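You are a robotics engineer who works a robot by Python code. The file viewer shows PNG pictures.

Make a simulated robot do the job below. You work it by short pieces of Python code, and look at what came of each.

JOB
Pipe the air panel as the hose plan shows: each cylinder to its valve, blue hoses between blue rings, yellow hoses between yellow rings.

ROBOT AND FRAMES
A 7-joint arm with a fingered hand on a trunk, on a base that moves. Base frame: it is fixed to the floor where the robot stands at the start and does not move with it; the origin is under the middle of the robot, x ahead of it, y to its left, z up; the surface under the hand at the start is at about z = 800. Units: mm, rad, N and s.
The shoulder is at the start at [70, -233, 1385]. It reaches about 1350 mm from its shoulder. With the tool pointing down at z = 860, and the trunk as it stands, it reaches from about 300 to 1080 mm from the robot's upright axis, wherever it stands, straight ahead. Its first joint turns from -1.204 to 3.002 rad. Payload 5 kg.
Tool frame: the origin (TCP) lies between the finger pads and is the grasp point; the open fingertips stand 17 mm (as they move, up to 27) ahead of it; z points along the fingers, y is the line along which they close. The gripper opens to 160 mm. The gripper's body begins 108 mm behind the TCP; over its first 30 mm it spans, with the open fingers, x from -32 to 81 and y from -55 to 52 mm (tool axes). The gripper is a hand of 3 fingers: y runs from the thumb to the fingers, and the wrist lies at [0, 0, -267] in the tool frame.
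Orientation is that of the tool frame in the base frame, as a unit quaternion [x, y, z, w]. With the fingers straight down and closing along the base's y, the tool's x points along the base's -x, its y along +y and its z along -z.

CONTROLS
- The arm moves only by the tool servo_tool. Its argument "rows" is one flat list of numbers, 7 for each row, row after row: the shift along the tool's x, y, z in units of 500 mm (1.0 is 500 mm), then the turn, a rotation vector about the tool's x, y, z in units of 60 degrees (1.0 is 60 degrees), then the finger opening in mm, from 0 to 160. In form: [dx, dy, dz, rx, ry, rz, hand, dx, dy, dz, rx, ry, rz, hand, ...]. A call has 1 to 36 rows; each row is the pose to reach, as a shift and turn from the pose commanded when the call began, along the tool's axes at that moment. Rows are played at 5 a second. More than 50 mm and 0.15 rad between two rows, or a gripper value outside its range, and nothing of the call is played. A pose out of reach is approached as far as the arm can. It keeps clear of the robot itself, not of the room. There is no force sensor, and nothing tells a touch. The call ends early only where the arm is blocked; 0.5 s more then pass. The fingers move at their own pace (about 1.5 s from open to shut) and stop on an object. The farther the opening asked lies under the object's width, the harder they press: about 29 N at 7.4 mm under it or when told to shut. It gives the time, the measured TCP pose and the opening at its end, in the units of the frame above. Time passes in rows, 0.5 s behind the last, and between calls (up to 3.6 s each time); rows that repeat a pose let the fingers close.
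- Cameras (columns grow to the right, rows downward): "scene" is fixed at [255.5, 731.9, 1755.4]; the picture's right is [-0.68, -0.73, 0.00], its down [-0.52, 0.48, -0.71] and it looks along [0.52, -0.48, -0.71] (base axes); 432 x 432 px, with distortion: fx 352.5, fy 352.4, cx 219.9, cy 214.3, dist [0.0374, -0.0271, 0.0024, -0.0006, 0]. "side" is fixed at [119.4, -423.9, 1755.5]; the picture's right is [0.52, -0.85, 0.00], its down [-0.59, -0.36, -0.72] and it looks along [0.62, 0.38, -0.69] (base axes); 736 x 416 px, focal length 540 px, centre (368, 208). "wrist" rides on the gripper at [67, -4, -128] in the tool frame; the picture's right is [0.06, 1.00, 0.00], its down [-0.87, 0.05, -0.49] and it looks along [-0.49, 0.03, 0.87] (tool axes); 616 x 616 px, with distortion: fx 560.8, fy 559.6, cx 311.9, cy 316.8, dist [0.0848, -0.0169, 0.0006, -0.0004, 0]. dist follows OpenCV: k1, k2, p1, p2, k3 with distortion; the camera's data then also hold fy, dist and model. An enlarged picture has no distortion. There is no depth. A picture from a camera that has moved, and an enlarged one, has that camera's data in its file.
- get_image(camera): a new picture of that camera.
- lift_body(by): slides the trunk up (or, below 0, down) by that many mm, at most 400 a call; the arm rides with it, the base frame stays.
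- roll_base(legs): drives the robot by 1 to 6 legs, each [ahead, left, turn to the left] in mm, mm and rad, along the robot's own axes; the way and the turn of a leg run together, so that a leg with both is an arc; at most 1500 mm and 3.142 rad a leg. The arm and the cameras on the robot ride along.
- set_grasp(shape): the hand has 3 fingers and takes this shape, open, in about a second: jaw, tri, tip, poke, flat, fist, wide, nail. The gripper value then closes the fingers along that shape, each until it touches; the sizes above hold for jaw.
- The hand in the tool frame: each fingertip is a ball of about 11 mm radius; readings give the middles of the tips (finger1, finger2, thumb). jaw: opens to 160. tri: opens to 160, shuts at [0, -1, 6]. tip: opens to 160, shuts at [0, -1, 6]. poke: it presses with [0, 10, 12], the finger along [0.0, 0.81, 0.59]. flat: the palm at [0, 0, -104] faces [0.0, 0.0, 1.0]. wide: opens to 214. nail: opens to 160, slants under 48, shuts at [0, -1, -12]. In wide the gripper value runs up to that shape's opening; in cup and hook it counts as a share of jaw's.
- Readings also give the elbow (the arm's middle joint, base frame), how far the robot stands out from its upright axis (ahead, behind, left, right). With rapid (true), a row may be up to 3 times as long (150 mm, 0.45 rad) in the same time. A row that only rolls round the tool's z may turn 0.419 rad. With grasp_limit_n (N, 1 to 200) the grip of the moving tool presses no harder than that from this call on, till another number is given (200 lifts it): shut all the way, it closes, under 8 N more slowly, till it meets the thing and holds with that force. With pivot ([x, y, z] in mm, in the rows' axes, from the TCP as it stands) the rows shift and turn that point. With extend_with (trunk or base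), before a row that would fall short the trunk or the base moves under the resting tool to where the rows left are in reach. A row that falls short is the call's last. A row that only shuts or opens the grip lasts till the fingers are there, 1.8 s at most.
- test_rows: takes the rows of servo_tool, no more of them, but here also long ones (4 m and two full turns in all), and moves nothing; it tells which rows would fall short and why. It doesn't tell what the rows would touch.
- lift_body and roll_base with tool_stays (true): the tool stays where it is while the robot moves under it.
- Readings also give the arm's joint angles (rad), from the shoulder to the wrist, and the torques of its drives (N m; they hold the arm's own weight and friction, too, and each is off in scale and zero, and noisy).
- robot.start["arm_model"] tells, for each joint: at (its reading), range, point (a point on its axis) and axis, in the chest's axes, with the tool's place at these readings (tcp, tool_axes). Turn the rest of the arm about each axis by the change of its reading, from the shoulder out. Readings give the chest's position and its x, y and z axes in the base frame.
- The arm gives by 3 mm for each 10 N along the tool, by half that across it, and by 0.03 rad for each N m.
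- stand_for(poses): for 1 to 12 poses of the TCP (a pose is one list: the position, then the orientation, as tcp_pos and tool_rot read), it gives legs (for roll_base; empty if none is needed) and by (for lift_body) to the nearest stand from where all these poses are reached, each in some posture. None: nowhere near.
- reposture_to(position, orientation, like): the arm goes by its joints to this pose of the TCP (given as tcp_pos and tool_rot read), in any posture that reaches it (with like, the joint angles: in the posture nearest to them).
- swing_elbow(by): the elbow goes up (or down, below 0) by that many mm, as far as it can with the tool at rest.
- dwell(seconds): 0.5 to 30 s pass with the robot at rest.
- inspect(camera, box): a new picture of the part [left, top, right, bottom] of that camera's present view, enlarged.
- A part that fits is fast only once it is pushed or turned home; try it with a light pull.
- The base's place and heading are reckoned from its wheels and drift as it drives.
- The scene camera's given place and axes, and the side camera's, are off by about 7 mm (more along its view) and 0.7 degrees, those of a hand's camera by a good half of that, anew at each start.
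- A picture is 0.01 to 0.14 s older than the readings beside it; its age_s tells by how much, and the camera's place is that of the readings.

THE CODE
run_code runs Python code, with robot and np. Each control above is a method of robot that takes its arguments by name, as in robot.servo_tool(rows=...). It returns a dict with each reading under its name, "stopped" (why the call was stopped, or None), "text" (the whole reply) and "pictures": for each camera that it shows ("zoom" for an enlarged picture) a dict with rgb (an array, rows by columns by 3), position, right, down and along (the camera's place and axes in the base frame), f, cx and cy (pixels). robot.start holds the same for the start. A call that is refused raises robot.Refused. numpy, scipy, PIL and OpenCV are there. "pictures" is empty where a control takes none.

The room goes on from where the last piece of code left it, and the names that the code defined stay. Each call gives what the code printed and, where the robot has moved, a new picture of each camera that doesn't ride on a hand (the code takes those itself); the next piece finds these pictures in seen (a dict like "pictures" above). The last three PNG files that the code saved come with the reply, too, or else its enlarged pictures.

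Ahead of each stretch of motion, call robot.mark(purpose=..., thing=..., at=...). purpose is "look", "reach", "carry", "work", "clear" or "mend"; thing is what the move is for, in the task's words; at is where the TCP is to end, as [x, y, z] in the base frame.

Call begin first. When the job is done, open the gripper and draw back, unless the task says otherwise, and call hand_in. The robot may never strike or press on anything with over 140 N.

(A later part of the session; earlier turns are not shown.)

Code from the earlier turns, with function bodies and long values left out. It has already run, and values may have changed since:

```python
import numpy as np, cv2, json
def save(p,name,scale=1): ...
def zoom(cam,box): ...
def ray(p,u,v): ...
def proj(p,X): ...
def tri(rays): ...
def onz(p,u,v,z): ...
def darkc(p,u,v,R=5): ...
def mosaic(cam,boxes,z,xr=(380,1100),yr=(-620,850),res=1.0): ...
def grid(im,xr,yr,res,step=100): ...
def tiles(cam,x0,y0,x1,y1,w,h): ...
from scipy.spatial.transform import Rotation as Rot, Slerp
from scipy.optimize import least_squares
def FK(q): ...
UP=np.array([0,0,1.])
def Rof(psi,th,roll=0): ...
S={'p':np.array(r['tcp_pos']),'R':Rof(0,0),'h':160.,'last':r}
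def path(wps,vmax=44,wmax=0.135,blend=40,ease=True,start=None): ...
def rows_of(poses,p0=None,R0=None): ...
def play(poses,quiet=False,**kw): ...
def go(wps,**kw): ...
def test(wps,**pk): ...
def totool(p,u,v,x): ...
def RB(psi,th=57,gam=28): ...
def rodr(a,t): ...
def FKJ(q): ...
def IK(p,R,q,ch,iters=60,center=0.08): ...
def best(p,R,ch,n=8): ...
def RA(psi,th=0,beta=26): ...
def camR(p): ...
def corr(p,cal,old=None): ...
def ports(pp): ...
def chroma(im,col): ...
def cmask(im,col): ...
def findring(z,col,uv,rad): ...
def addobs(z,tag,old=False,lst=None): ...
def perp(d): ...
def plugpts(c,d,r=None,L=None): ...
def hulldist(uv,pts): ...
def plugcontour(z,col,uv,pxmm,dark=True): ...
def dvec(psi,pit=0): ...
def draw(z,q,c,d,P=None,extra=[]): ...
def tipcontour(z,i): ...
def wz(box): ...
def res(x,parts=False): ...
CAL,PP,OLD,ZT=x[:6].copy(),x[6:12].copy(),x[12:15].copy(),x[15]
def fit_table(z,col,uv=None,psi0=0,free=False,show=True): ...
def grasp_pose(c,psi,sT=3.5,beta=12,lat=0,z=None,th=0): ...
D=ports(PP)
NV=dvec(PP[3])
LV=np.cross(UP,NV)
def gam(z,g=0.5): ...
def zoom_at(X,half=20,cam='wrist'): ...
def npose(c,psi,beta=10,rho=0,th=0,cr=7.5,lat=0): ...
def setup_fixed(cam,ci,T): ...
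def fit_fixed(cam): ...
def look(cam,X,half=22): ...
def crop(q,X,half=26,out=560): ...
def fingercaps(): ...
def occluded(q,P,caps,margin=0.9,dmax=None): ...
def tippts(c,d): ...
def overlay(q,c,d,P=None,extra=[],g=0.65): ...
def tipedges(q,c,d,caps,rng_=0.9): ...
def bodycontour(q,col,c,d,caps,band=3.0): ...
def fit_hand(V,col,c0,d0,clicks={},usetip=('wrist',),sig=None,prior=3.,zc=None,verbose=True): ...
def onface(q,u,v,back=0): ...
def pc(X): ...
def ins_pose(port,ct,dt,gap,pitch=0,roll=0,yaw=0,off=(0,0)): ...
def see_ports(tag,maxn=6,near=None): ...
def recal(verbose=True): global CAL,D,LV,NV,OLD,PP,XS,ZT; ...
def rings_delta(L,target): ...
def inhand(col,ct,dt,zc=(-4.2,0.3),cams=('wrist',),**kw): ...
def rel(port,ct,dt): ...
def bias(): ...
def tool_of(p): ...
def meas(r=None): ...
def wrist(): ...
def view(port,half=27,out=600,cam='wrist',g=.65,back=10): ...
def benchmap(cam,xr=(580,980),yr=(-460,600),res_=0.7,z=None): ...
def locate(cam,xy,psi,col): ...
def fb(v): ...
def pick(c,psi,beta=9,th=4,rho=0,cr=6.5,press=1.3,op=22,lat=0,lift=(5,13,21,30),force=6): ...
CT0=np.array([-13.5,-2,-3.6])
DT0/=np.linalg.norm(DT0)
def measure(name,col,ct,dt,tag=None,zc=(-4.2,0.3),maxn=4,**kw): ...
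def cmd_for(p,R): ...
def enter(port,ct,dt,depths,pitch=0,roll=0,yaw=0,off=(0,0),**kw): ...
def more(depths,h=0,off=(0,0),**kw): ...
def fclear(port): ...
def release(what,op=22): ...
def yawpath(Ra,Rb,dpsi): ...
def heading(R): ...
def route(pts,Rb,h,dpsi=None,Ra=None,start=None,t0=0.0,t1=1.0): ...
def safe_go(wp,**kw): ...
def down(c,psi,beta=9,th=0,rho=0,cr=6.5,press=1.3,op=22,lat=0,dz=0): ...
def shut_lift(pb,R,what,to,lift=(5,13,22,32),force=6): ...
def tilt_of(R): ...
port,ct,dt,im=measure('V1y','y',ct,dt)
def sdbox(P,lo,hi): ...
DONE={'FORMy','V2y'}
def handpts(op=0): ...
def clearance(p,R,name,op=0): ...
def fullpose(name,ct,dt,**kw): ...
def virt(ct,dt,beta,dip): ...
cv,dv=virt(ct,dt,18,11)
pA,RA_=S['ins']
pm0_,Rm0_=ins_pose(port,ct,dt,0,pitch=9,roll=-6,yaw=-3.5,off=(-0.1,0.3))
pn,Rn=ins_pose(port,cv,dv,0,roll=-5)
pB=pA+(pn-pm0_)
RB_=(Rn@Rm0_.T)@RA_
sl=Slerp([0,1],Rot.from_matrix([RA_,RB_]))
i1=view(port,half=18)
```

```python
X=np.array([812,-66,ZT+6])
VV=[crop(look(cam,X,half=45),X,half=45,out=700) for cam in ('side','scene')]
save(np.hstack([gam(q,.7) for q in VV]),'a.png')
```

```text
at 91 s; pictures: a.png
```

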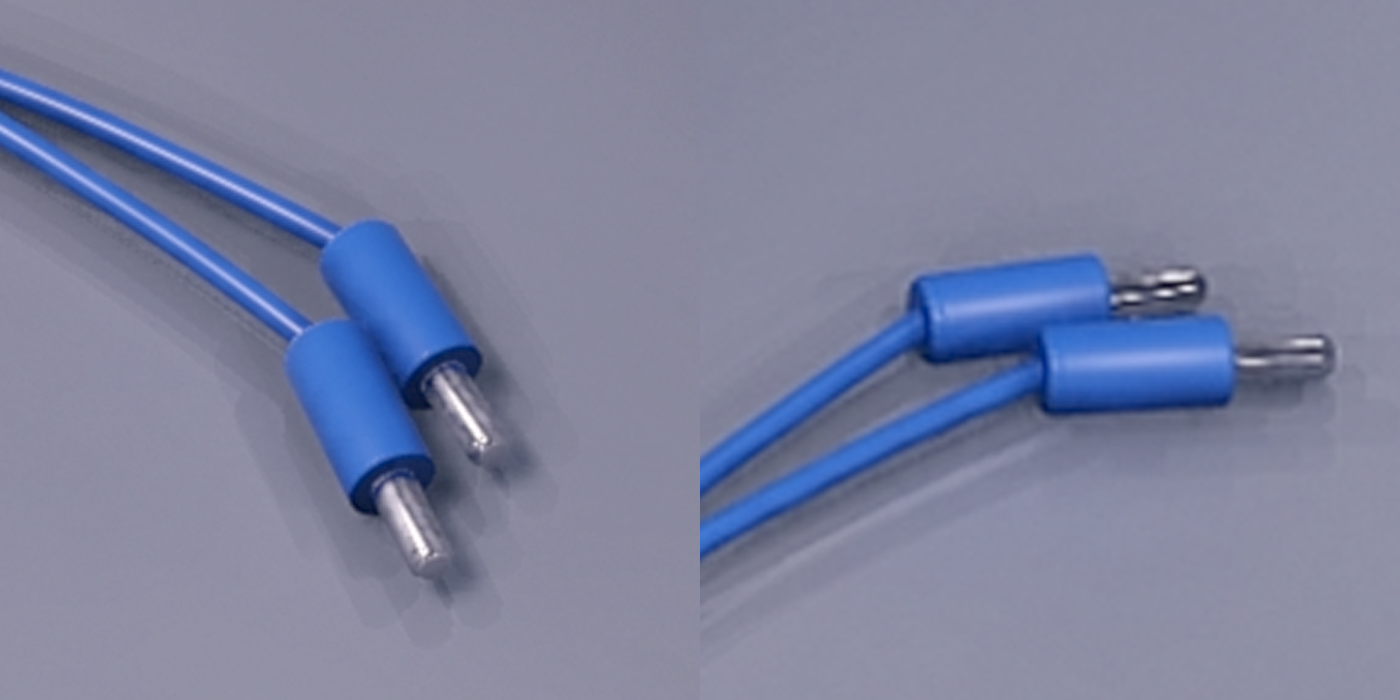

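```python
def locate2(cam,xy,psi,col,bands=(3,1.5,0.8,0.5),q=None):
    X=np.array([xy[0],xy[1],ZT+6.]);q=q or crop(look(cam,X,half=32),X,half=32,out=640);s=q['f']/((X-q['position'])@q['along'])
    v=np.array([xy[0],xy[1],np.radians(psi)]);caps=fingercaps()
    for b in bands:
        P=bodycontour(q,col,np.array([v[0],v[1],ZT+6]),dvec(v[2]),caps,b)
        so=least_squares(lambda v:hulldist(proj(q,plugpts(np.array([v[0],v[1],ZT+6]),dvec(v[2]))),P)/s/0.2,v,loss='cauchy',x_scale=[1,1,.05]);v=so.x
    c=np.array([v[0],v[1],ZT+6]);print(cam,'plug',c.round(1),'psi %.1f'%np.degrees(v[2]),'med res mm %.2f'%(np.median(np.abs(so.fun))*0.2),len(P))
    return c,np.degrees(v[2]),overlay(q,c,dvec(v[2]),P)
def guess(q,rear,tip):
    a=onz(q,*rear,ZT+6);b=onz(q,*tip,ZT+6);d=(b-a)/np.linalg.norm(b-a);return (a+d*12.5)[:2],np.degrees(np.arctan2(d[1],d[0]))
gF=guess(VV[0],(355,243),(487,460));gN=guess(VV[0],(318,343),(435,572));print(gF,gN)
cF,psF,i1=locate2('side',*gF,'b');cN,psN,i2=locate2('side',*gN,'b')
f_=dvec(np.radians(psF));print('N from F: axial %.1f left %.1f'%((cN-cF)@f_,(cN-cF)@np.cross(UP,f_)))
pG,RG=npose(cF,psF,beta=7,th=2,rho=10,cr=6)
w0=release('yellow plug in V1')
robot.mark(purpose='reach',thing='blue hose for FORM-V2, first end',at=pG.round().tolist())
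wp=w0+route([(850,40,915),pG+UP*85+[5,20,0],pG+UP*45],RG,22,start=w0[-1][0],t0=0.35)
safe_go(wp,blend=30)
c2,psi2,im2=locate2('wrist',cF[:2],psF,'b');save(np.hstack([i1,im2]),'a.png');save(gam(wrist(),.7),'w.png')
save(np.hstack([view(D['V2y']+LV*24,cam=c_,half=55) for c_ in ('scene',)]),'b.png')
```

```text
(array([820.72009193, -67.93770954]), np.float64(-124.52879928312134)) (array([803.12399294, -71.79910283]), np.float64(-127.92002296609584))
side plug [820.5 -68.5 806.2] psi -121.9 med res mm 0.07 158
side plug [804.6 -70.4 806.2] psi -128.4 med res mm 0.08 151
N from F: axial 9.9 left -12.5
every row is in reach
fingertips at the last pose, as now bent (base frame): [[855.0, -53.0, 851.0], [843.0, -80.0, 853.0], [808.0, -47.0, 862.0]]
t 96.8 rows 20 tcp [827.9 -55.4 844.7] err [0.7 1.4 0.2] [ 0.0017  0.0046 -0.0025] w 22.7 stopped None
  q [1.363, 0.764, -1.85, 1.454, -1.241, 0.042, 2.705] tips [[15.1, 21.9, -9.9], [-15.0, 21.7, -12.2], [-0.3, -22.6, -12.9]]
wrist plug [820.2 -65.3 806.2] psi -121.2 med res mm 0.06 110
at 97 s; pictures: scene, side, a.png, w.png, b.png
```

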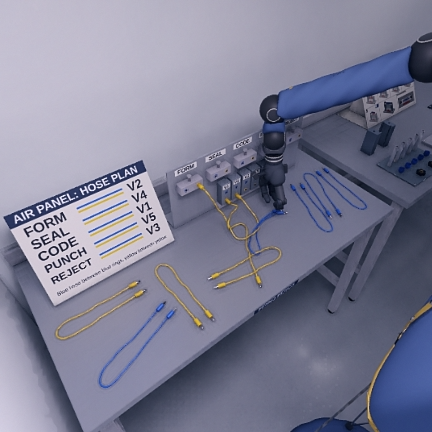

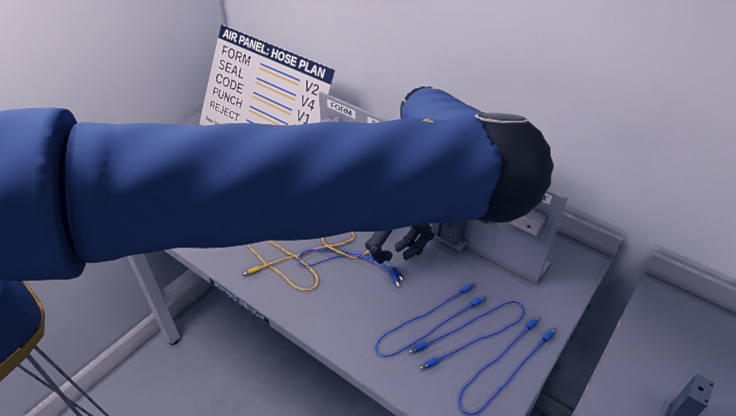

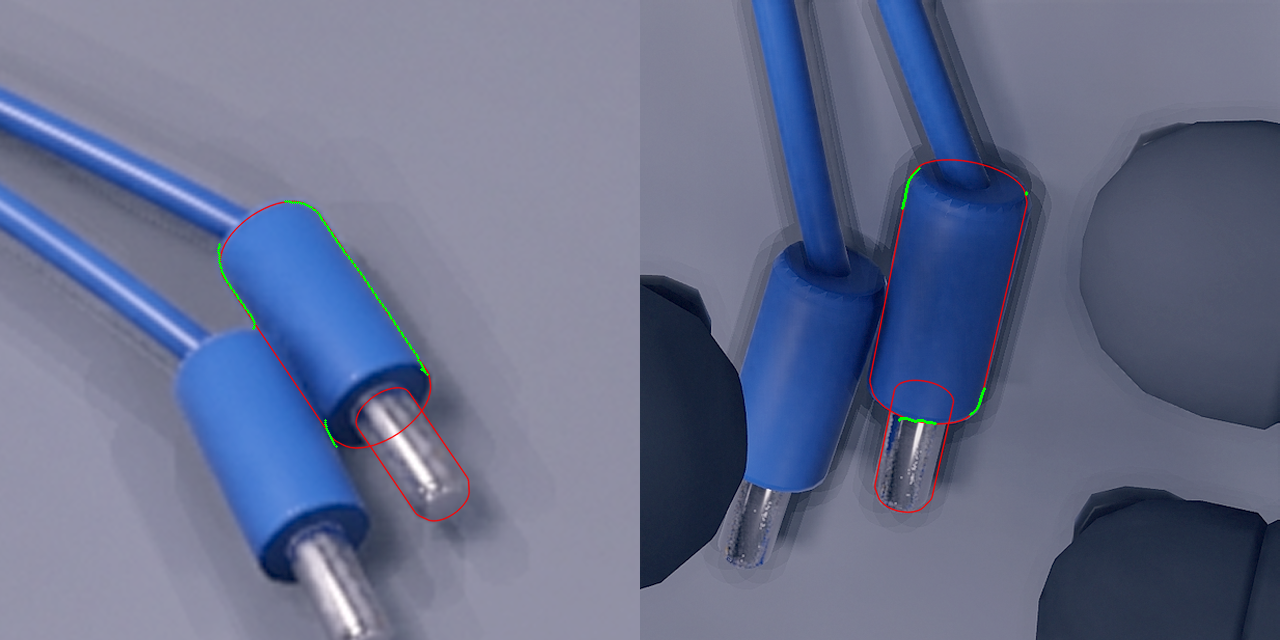

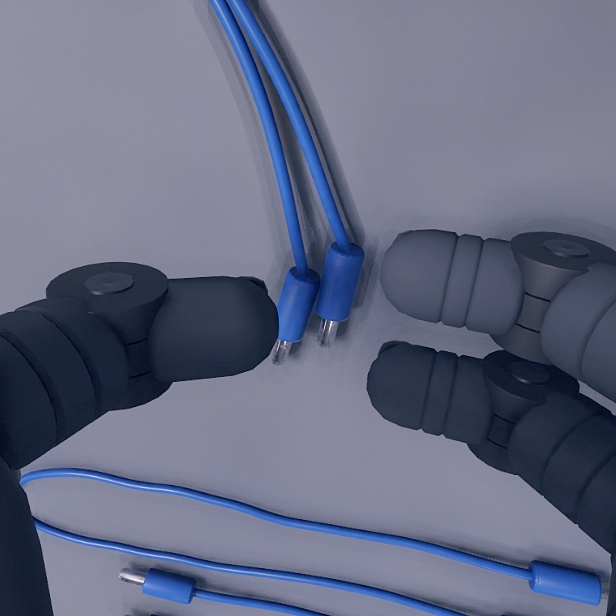

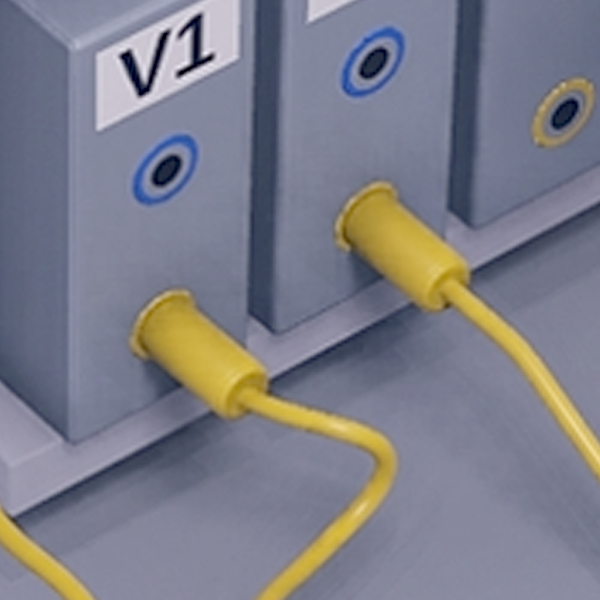

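```python
ps,pb,R=down(c2,psi2,beta=7,th=2,rho=10,cr=6.5)
f_=dvec(np.radians(psi2));pa=ps[-1][0]
play(path([(pa+UP*16-f_*9,R,22),(pa-f_*9+UP*.5,R,22)],vmax=22,blend=10)+[(pa-f_*4.5,R,22),(pa,R,22)])
print(S['last']['joint torques'])
save(gam(wz([170,150,490,470]),.65),'a.png',1.2)
c3,psi3,im=locate2('wrist',c2[:2],psi2,'b');save(im,'b.png')
```

```text
t 98.5 rows 6 tcp [826.7 -56.3 803.4] err [ 0.  -0.1  1.2] [ 0.0037  0.0028 -0.0047] w 22.5 stopped None
  q [1.325, 0.738, -1.874, 1.401, -1.187, 0.037, 2.672] tips [[15.2, 20.5, -11.9], [-15.0, 21.7, -12.2], [-0.3, -22.6, -12.9]]
[35.87, 5.34, 23.75, 0.96, 0.01, 0.12, -0.07]
wrist plug [818.7 -64.5 806.2] psi -122.1 med res mm 0.09 122
at 99 s; pictures: scene, side, a.png, b.png
```

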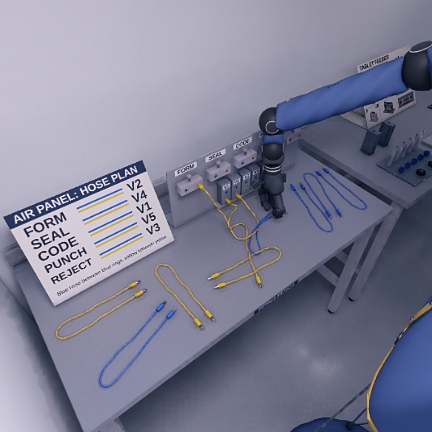

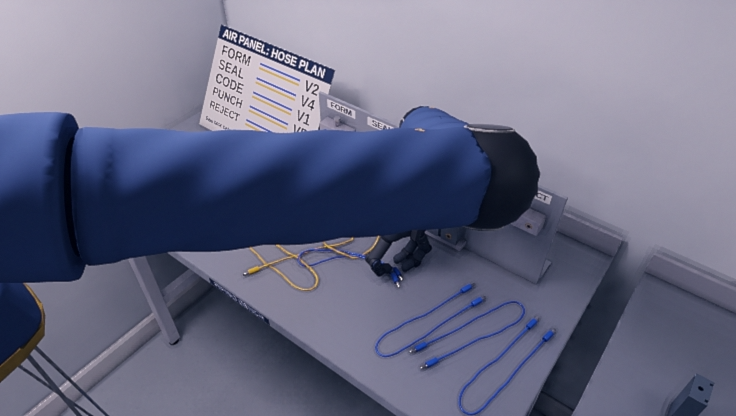

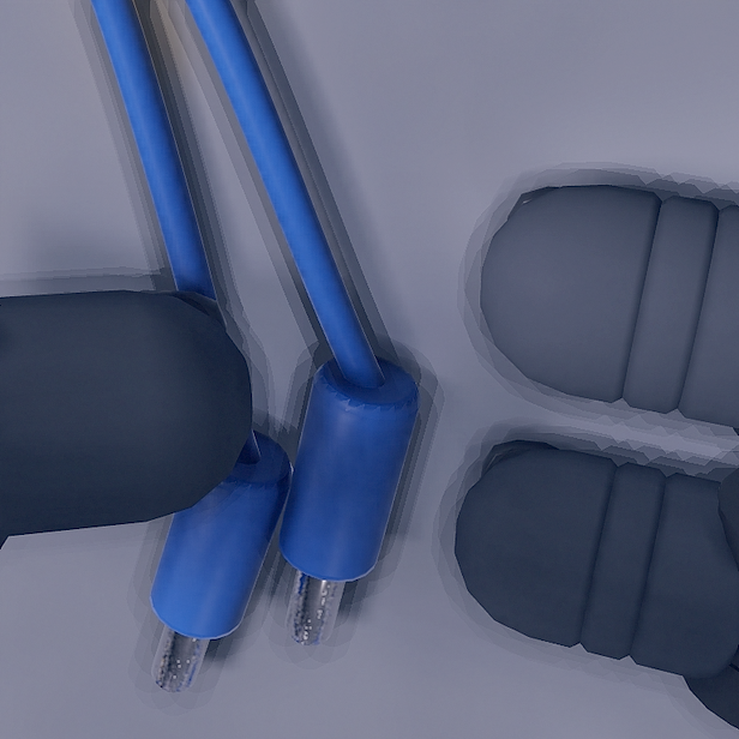

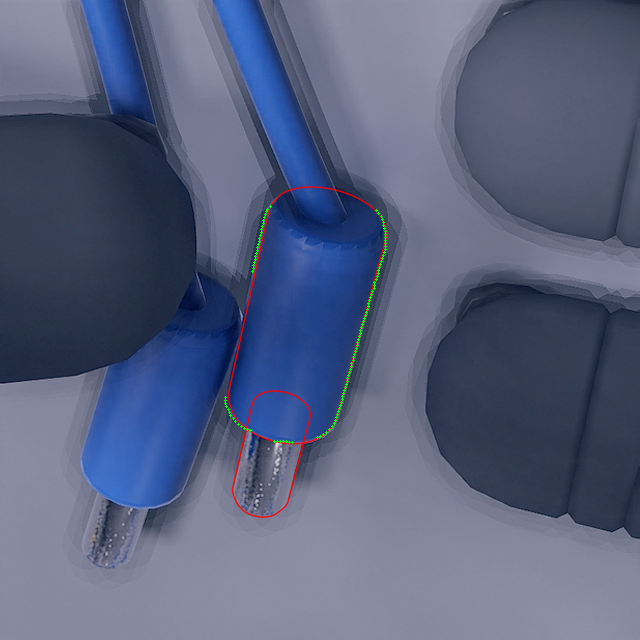

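```python
play([(pa,R,14)],quiet=True,grasp_limit_n=6)
ok=shut_lift(pb,R,'blue hose, first end to FORM','FORMb')
if ok: ct,dt,im,V=inhand('b',CT0,DT0);save(im,'a.png')
save(gam(wrist(),.7),'w.png')
```

```text
t 101.5 rows 3 tcp [826.3 -54.9 800. ] err [-0.4  1.3  0.3] [ 0.0037  0.0028 -0.0047] w 2.1 stopped None
  q [1.321, 0.735, -1.874, 1.396, -1.187, 0.038, 2.67] tips [[14.6, 5.1, -13.5], [-15.1, 13.9, -11.6], [0.7, -13.1, -14.6]]
pinch gap 27.0
t 102.8 rows 4 tcp [826.8 -57.3 831. ] err [ 0.1 -1.1 -0.7] [ 0.0037  0.0028 -0.0047] w 0.0 stopped None
  q [1.351, 0.759, -1.855, 1.442, -1.227, 0.038, 2.688] tips [[14.5, 4.4, -13.3], [-15.1, 13.9, -11.6], [-0.5, -11.7, -14.7]]
pinch gap 25.6
in hand c [-12.99  -0.05  -3.63] beta 13.3 dip 6.0 tip [-37.67  -5.89  -0.98] z@pinch -4.2 | world yaw -128.6 pitch -1.8 off [[0.0, 0.0]]
at 103 s; pictures: scene, side, a.png, w.png
```

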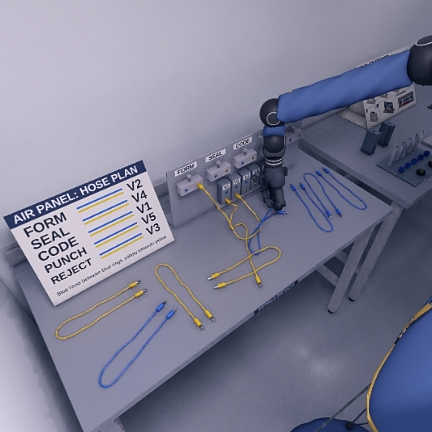

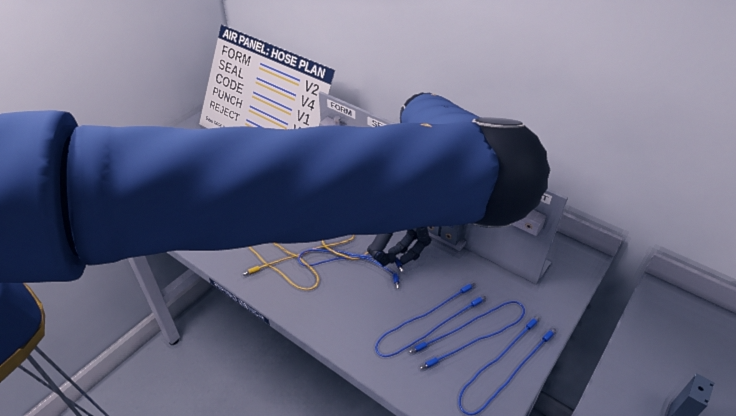

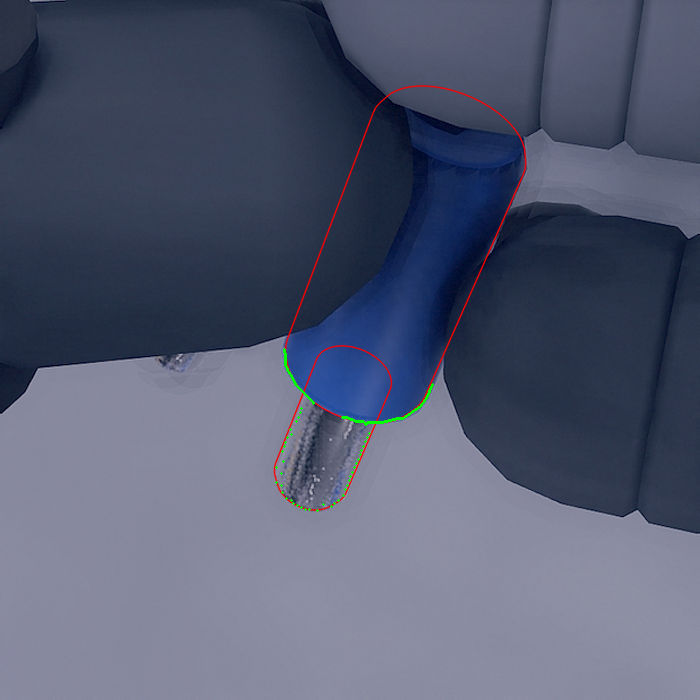

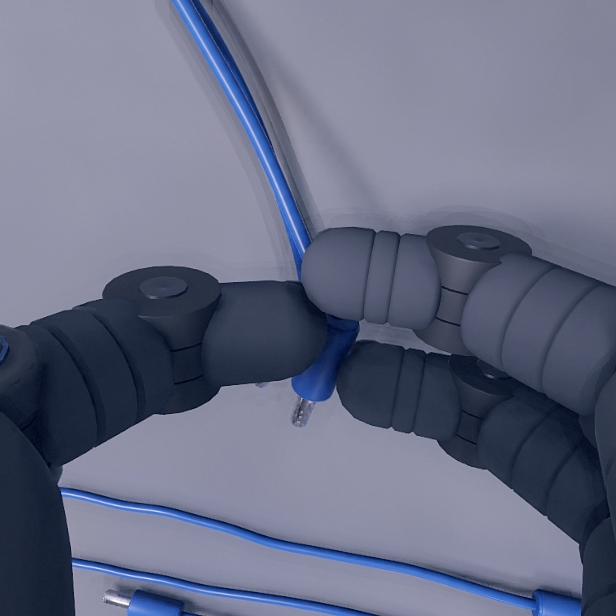

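```python
pI,RI=ins_pose(D['FORMb'],ct,dt,12,roll=-8);print(tilt_of(RI),clearance(*fullpose('FORMb',ct,dt,roll=-8),'FORMb'))
wp=route([(830,-20,900),(835,110,975),(865,215,1005),pI-NV*25+UP*6],RI,0)+[(pI,RI,0)]
safe_go(wp,vmax=35,blend=30,grasp_limit_n=200)
port,ct,dt,im=measure('FORMb','b',ct,dt);save(im,'a.png')
save(gam(zoom('scene',[160,140,320,300]),.7),'c.png',2)
```

```text
5.973402503962602 {'thumb': (4.9, 4.8), 'front': (1.6, 43.1), 'rear': (28.7, 30.1), 'palm': (51.6, 99.0), 'box': (58.5, 99.0), 'wrist': (82.3, 99.0)}
every row is in reach
fingertips at the last pose, as now bent (base frame): [[910.0, 231.0, 993.0], [938.0, 245.0, 993.0], [927.0, 218.0, 997.0]]
t 107.1 rows 19 tcp [927.3 228.3 981.7] err [1.2 0.7 0. ] [ 0.0001  0.     -0.0043] w 0.0 stopped None
  q [1.707, 0.279, -2.122, 1.522, -1.15, 0.019, 1.098] tips [[14.3, 1.0, -14.1], [-15.1, 14.2, -11.3], [0.3, -9.7, -13.4]]
in hand c [-12.52   0.02  -3.51] beta 22.3 dip 6.7 tip [-35.95  -9.6   -0.52] z@pinch -4.1 | world yaw -14.5 pitch 0.3 off [[0.0, -0.0]]
port shift [0. 0. 0.]
tip vs port: depth -12.5 left -4.37 up 1.39 | yaw -9.4 pitch 0.3
at 107 s; pictures: scene, side, a.png, c.png
```

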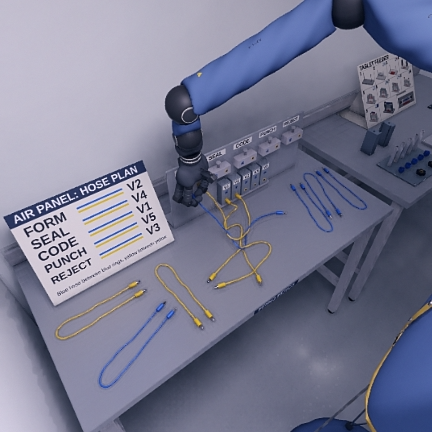

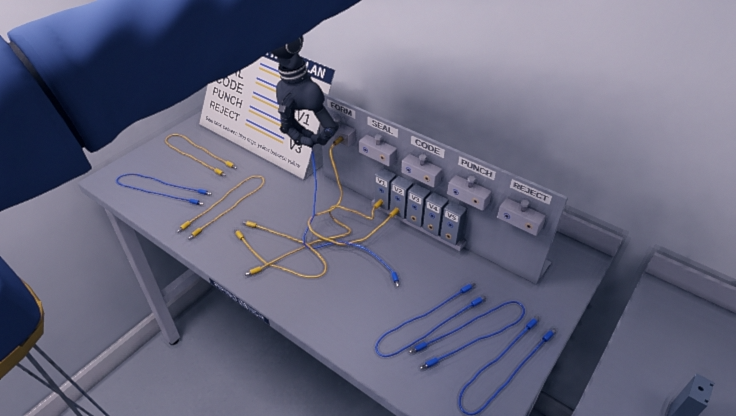

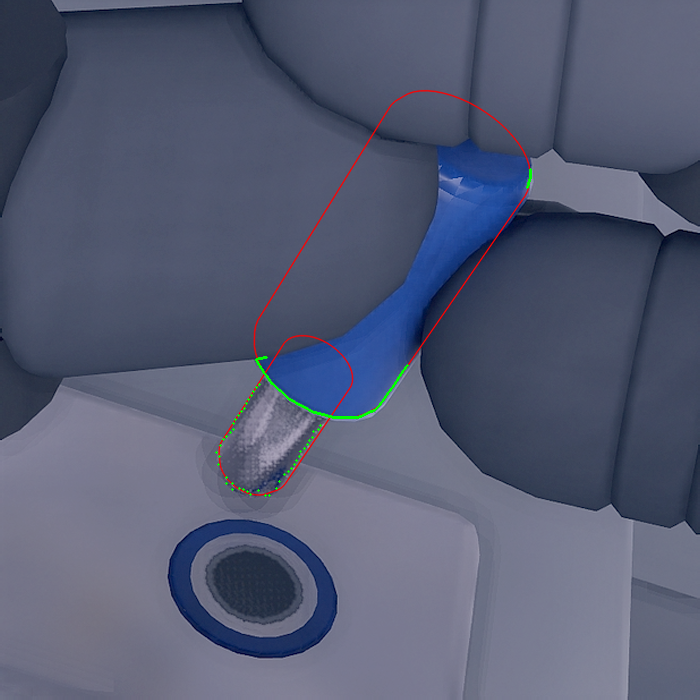

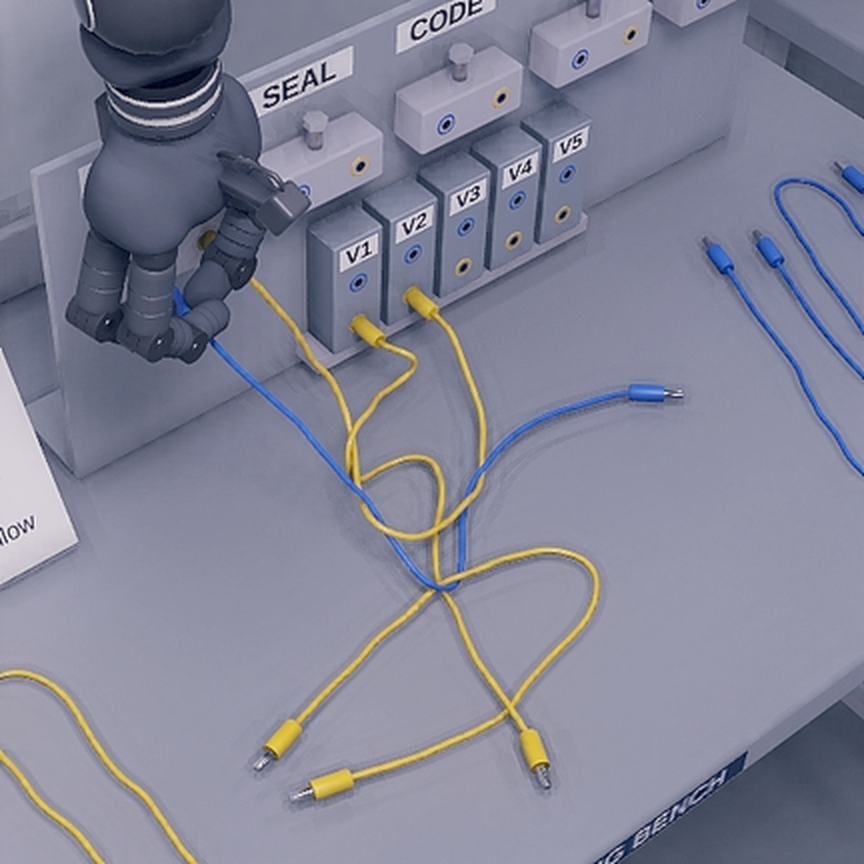

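```python
def findring(z,col,uv,rad):
    c_,im=chroma(z['rgb'],col);bestc=None
    for th in ((0.09,0.05,0.02,0.0) if col=='y' else (0.235,0.2,0.17,0.15)):
        m=(c_>th).astype(np.uint8);cs,hi=cv2.findContours(m,cv2.RETR_CCOMP,cv2.CHAIN_APPROX_NONE)
        for i,c in enumerate(cs):
            if hi[0][i][3]<0 or len(c)<20: continue
            e=cv2.fitEllipse(c);a=max(e[1])/2
            if not 0.6*rad<a<0.95*rad: continue
            if abs(cv2.contourArea(c)/(np.pi*e[1][0]*e[1][1]/4)-1)>0.03: continue
            d=np.hypot(e[0][0]-uv[0],e[0][1]-uv[1])
            if d<1.2*rad and (bestc is None or d<bestc[0]): bestc=(d,e)
        if bestc is not None: break
    if bestc is None: return None
    e=bestc[1];mk=np.zeros(m.shape,np.uint8);cv2.ellipse(mk,(e[0],(e[1][0]*.88,e[1][1]*.88),e[2]),1,-1)
    g=cv2.GaussianBlur(np.asarray(z['rgb']).astype(np.float32).mean(2),(0,0),1);v=g[mk>0];lo,hi_=np.percentile(v,15),np.percentile(v,80)
    w=np.clip(((hi_-g)/(hi_-lo)-0.3)/0.4,0,1)*mk;yy,xx=np.mgrid[:m.shape[0],:m.shape[1]]
    c=np.array([(w*xx).sum(),(w*yy).sum()])/w.sum()
    return c if np.hypot(*(c-e[0]))<0.06*rad else np.array(e[0])
port,ct,dt,im=measure('FORMb','b',ct,dt)
for kw in (dict(yaw=0,roll=-8),dict(yaw=-5,roll=-8),dict(yaw=-5,roll=-12),dict(yaw=-5,roll=-12,pitch=2)):
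    print(kw,clearance(*ins_pose(D['FORMb'],ct,dt,-15,**kw),'FORMb'))
```

```text
FORMb seen minus model on face (left,up): [-0.36  1.24]
in hand c [-12.34  -0.01  -3.61] beta 22.4 dip 5.6 tip [-35.79  -9.7   -1.12] z@pinch -4.1 | world yaw -14.5 pitch 1.4 off [[0.0, -0.0]]
port shift [ 0.63 -0.3   0.65]
tip vs port: depth -13.3 left -4.14 up 1.34 | yaw -9.4 pitch 1.4
{'yaw': 0, 'roll': -8} {'thumb': (-2.9, 4.8), 'front': (1.7, 42.9), 'rear': (26.1, 25.4), 'palm': (46.2, 99.0), 'box': (57.2, 99.0), 'wrist': (80.8, 99.0)}
{'yaw': -5, 'roll': -8} {'thumb': (0.2, 6.0), 'front': (0.6, 45.3), 'rear': (26.5, 29.9), 'palm': (47.5, 99.0), 'box': (56.5, 99.0), 'wrist': (80.0, 99.0)}
{'yaw': -5, 'roll': -12} {'thumb': (0.1, 8.9), 'front': (0.5, 45.7), 'rear': (26.5, 30.4), 'palm': (48.2, 99.0), 'box': (54.4, 99.0), 'wrist': (78.4, 99.0)}
{'yaw': -5, 'roll': -12, 'pitch': 2} {'thumb': (0.8, 8.2), 'front': (0.7, 45.6), 'rear': (26.7, 30.2), 'palm': (50.4, 99.0), 'box': (56.3, 99.0), 'wrist': (80.5, 99.0)}
at 107 s; pictures: 435_zoom.png, 436_zoom.png, 438_zoom.png
```

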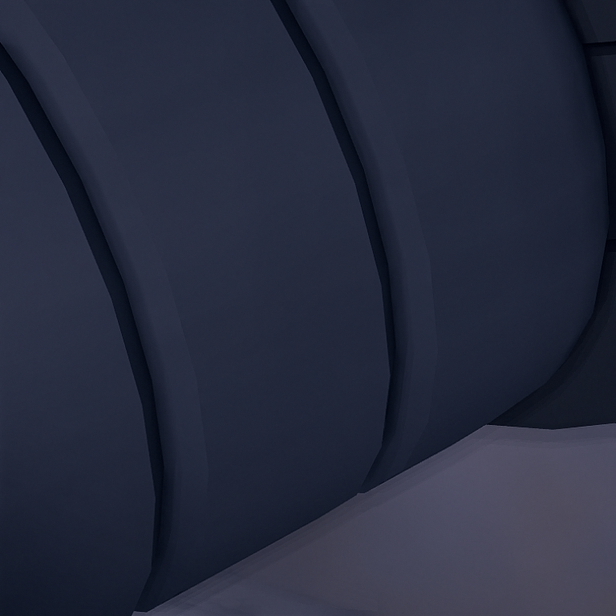

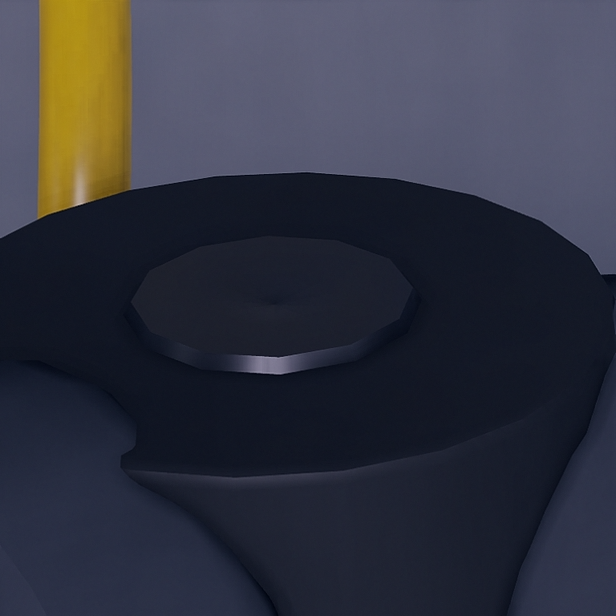

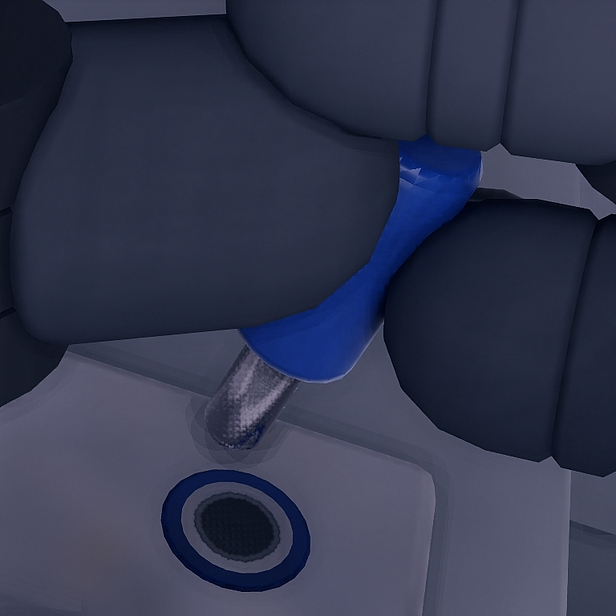

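```python
def angles(dt): return np.degrees(np.arctan2(-dt[1],-dt[0])),np.degrees(np.arcsin(dt[2]))
def insert(name,port,ct,dt,what,pitch=0,yaw=0,roll=0,vb=None,vd=None,final=20.5,d1=6.5):
    b,dp=angles(dt);cv,dv=virt(ct,dt,b+yaw if vb is None else vb,dp+pitch if vd is None else vd)
    print('at entry',clearance(*ins_pose(D[name],ct,dt,-d1,pitch=pitch,yaw=yaw,roll=roll),name));print('at home',clearance(*ins_pose(D[name],cv,dv,-15.5,roll=roll),name))
    off=(-0.04*yaw,0.04*pitch)
    robot.mark(purpose='work',thing=what,at=ins_pose(port,cv,dv,-14,roll=roll)[0].round().tolist())
    enter(port,ct,dt,(-6,-2,2,d1),pitch=pitch,roll=roll,yaw=yaw,off=off)
    i1=view(port,half=22);e=rel(port,ct,dt)
    dq=np.array(S['last']['joint torques'])-S['tq0']
    if e[0]<d1-3.2 or abs(dq[5])>2.6: print('entry not clean');save(i1,'a.png');return False
    pA,RA_=S['ins'];pm0_,Rm0_=ins_pose(port,ct,dt,0,pitch=pitch,roll=roll,yaw=yaw,off=off);pn,Rn=ins_pose(port,cv,dv,0,roll=roll)
    pB=pA+(pn-pm0_);RB_=(Rn@Rm0_.T)@RA_;sl=Slerp([0,1],Rot.from_matrix([RA_,RB_]))
    big=Rot.from_matrix(RB_@RA_.T).magnitude()>0.03
    seq=((.35,d1+2),(.7,d1+4),(1,d1+6.5),(1,17),(1,final)) if big else ((.5,d1+4),(1,14),(1,17.5),(1,final))
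    r=play([(pA+(pB-pA)*t+NV*k,sl(t).as_matrix(),0) for t,k in seq]);S['ins']=(pB,RB_)
    print('  dtorque',(np.array(r['joint torques'])-S['tq0']).round(1));rel(port,cv,dv);fclear(port)
    save(np.hstack([i1,view(port,half=18)]),'a.png');return True
insert('FORMb',port,ct,dt,'push the blue plug into FORM',pitch=1,yaw=-4,roll=-9,vb=17,vd=8)
```

```text
at entry {'thumb': (8.3, 6.1), 'front': (9.4, 44.9), 'rear': (35.1, 32.1), 'palm': (54.2, 99.0), 'box': (61.6, 99.0), 'wrist': (86.5, 99.0)}
at home {'thumb': (0.9, 4.9), 'front': (0.5, 42.7), 'rear': (26.4, 27.3), 'palm': (51.8, 99.0), 'box': (60.3, 99.0), 'wrist': (84.1, 99.0)}
t 108.3 rows 4 tcp [944.3 225.9 981.7] err [-1.6 -0.7  0.9] [-0.0003 -0.0027  0.0037] w 0.0 stopped None
  q [1.707, 0.255, -2.14, 1.468, -1.143, 0.042, 0.97] tips [[14.3, 1.0, -14.1], [-15.1, 14.2, -11.3], [0.3, -9.7, -13.4]]
  dtorque [ 2.   0.5 -0.3 -2.5  0.2 -0.6  0. ]
tip vs port: depth 5.6 left 1.59 up -0.64 | yaw -3.6 pitch 0.9
t 109.8 rows 5 tcp [956.6 222.9 979.3] err [-3.1 -0.3 -1.7] [0.0002 0.003  0.0074] w 0.0 stopped None
  q [1.71, 0.257, -2.152, 1.461, -1.117, 0.024, 0.981] tips [[14.3, 1.0, -14.1], [-15.1, 14.2, -11.3], [0.3, -8.7, -14.0]]
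  dtorque [ 6.5  0.6  0.1 -7.4  1.  -3.   0.5]
tip vs port: depth 16.0 left -0.18 up -2.97 | yaw 0.8 pitch -0.3
front finger to face 1.3
at 110 s; pictures: scene, side, a.png
```

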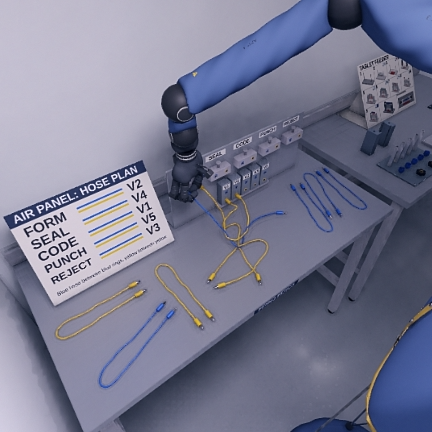

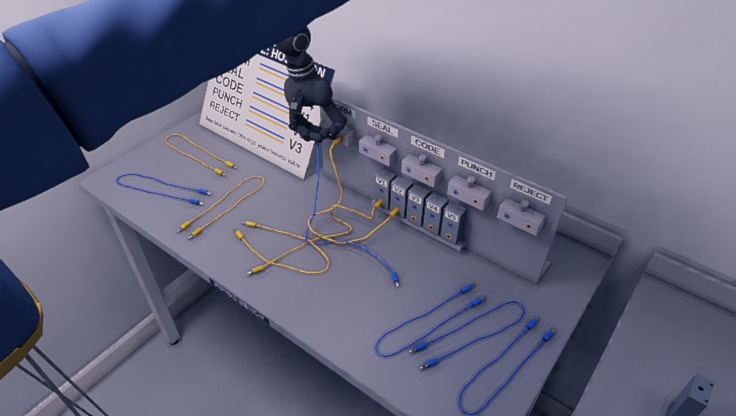

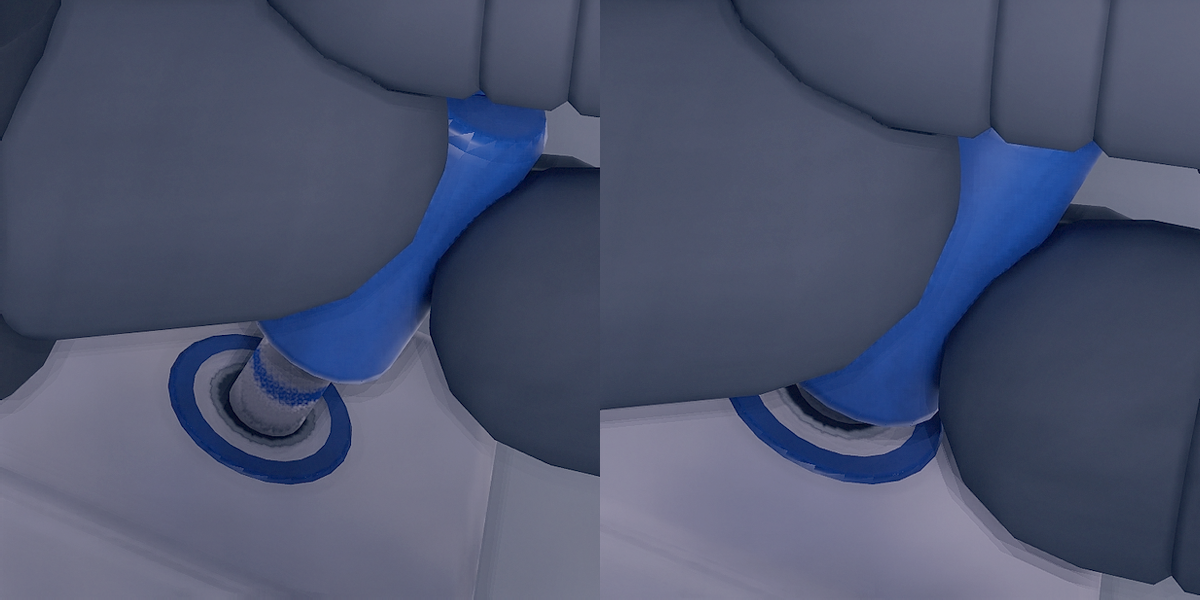

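```python
def reseat(port,back=13.,final=21.,off=(0,1.0)):
    more((back+4,back+1.5,back),off=off,grasp_limit_n=2,quiet=True)
    more((back,back+3,back+6,final),off=off,grasp_limit_n=200);fclear(port)
    p0,R0=S['ins'];S['ins']=(p0+LV*off[0]+UP*off[1],R0)
    save(view(port,half=18),'a.png')
reseat(port,back=11.5,final=20.5,off=(0,1.5))
```

```text
dtorque [-1.2 -2.5 -1.8  0.9 -0.7  0.8  0.2]
t 112.1 rows 4 tcp [956.1 223.8 981.8] err [-3.6  0.6 -0.7] [-0.0014  0.0027  0.0031] w 0.0 stopped None
  q [1.71, 0.258, -2.147, 1.463, -1.122, 0.023, 0.983] tips [[14.7, -1.1, -13.4], [-14.4, 13.9, -10.7], [-0.8, -8.8, -13.5]]
  dtorque [ 6.7  2.3  2.  -5.3  0.9 -2.6  0.3]
front finger to face 1.7
at 112 s; pictures: scene, side, a.png
```

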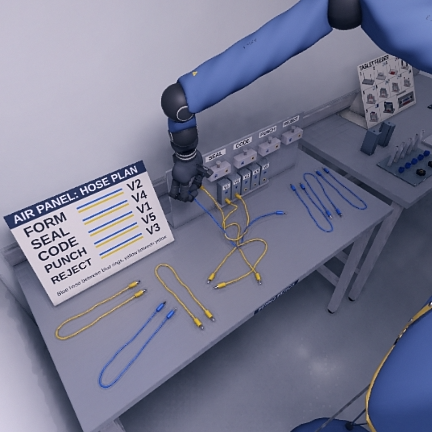

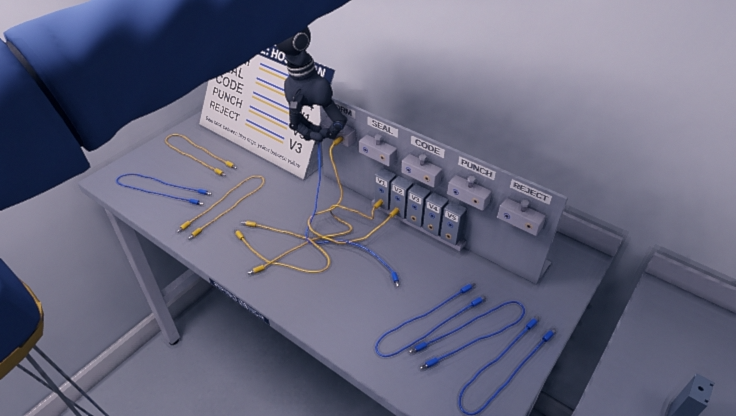

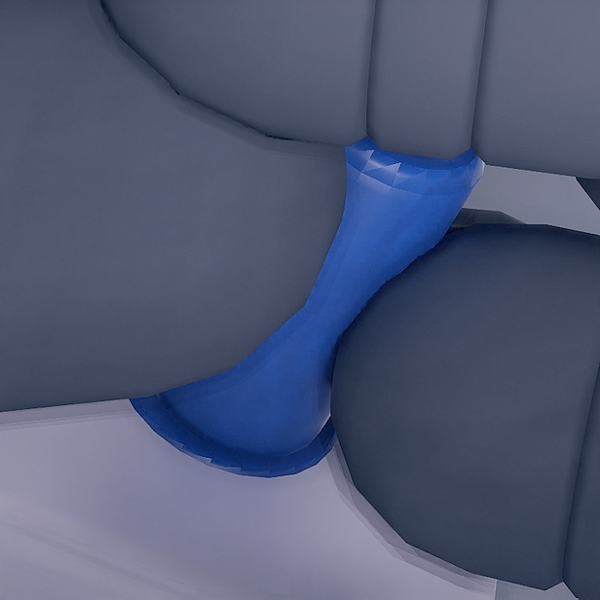

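```python
more((17,14),quiet=True);DONE.add('FORMb');save(view(port,half=18),'a.png')
save(benchmap('side',(580,980),(-300,780),0.7),'m1.png')
```

```text
dtorque [-1.3 -2.1 -0.4  1.6 -0.8  1.8  0.2]
at 113 s; pictures: scene, side, a.png, m1.png
```

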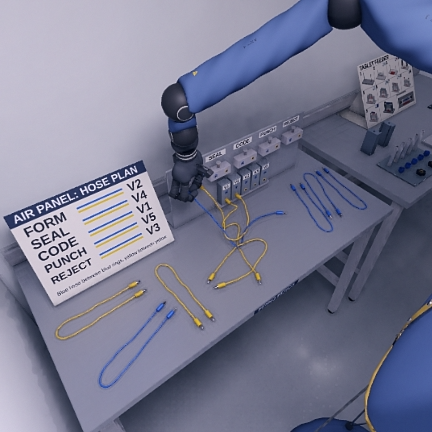

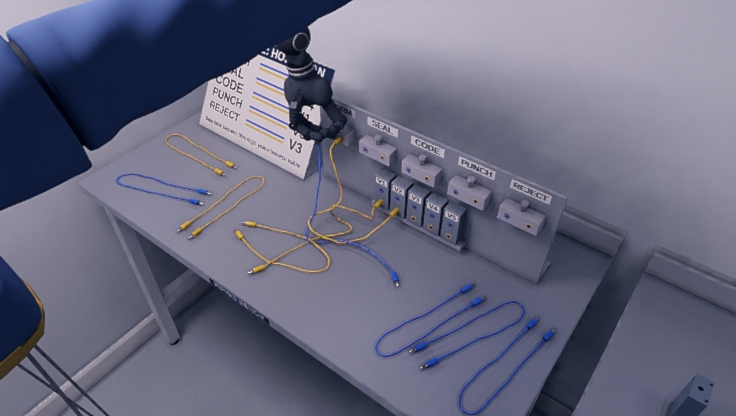

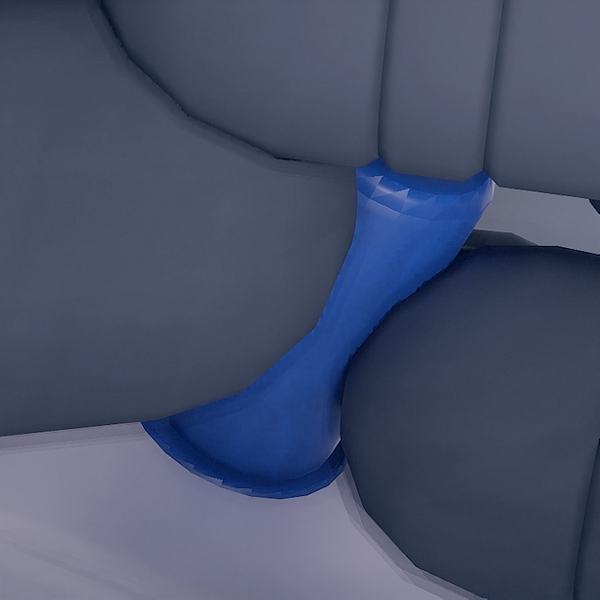

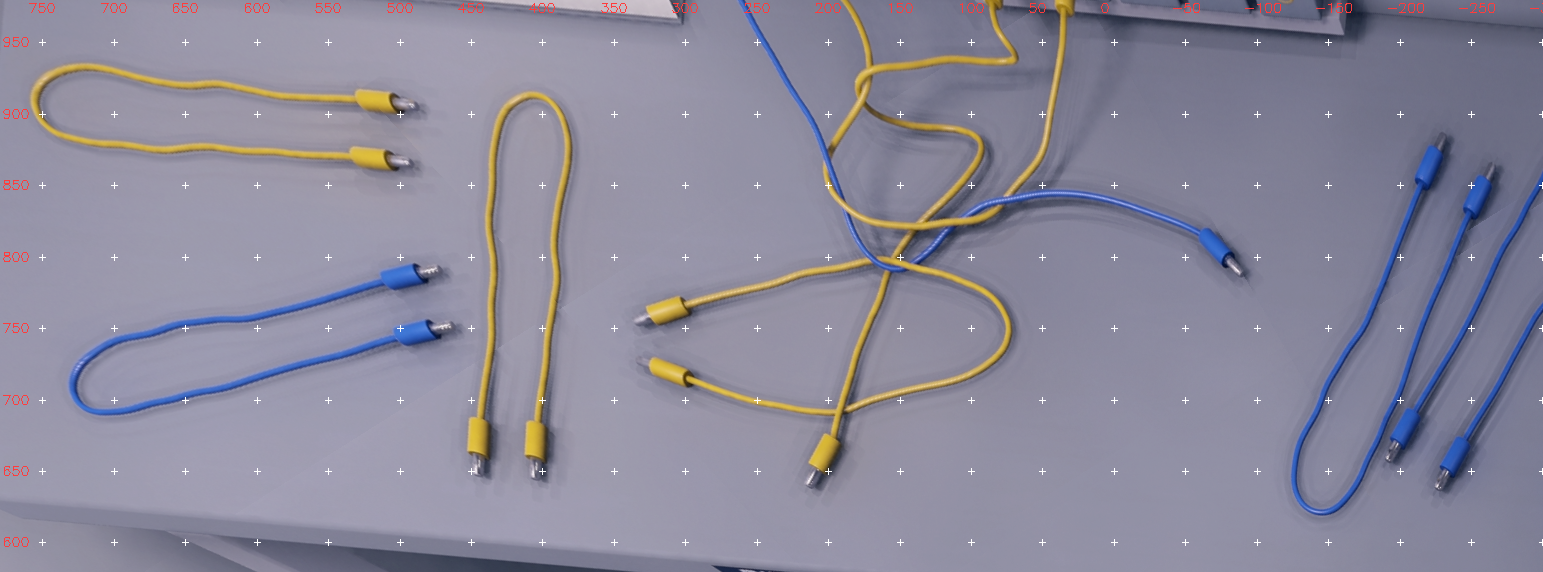

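```python
c,psi,im=locate('side',(672,405),180,'y')
GP=dict(beta=8,th=3,rho=9,cr=6.5)
pG,RG=npose(c,psi,**GP)
w0=release('blue plug in FORM')
robot.mark(purpose='reach',thing='yellow hose for REJECT-V3, first end',at=pG.round().tolist())
wp=w0+route([(880,265,1020),(740,380,940),pG+UP*45],RG,22,start=w0[-1][0],t0=0.15,dpsi=(heading(RG)-heading(S['R']))%360)
safe_go(wp,blend=35)
c2,psi2,im2=locate('wrist',c[:2],psi,'y');save(im2,'a.png');save(gam(wrist(),.7),'w.png')
save(view(D['FORMb']-LV*24,cam='scene',half=55),'b.png')
```

```text
side plug [671.6 403.4 806.2] psi 178.6 med res mm 0.41
every row is in reach
fingertips at the last pose, as now bent (base frame): [[702.0, 383.0, 852.0], [673.0, 378.0, 853.0], [683.0, 424.0, 861.0]]
t 119.9 rows 26 tcp [683.9 403.7 845.5] err [-0.6  0.   1.1] [0.0008 0.0049 0.0014] w 21.5 stopped None
  q [1.559, 0.173, -2.197, 1.792, -0.798, -0.072, -1.688] tips [[14.6, 21.0, -12.4], [-15.2, 21.8, -12.4], [-1.2, -23.1, -12.7]]
wrist plug [667.8 406.1 806.2] psi 176.6 med res mm 0.07
at 120 s; pictures: scene, side, a.png, w.png, b.png
```

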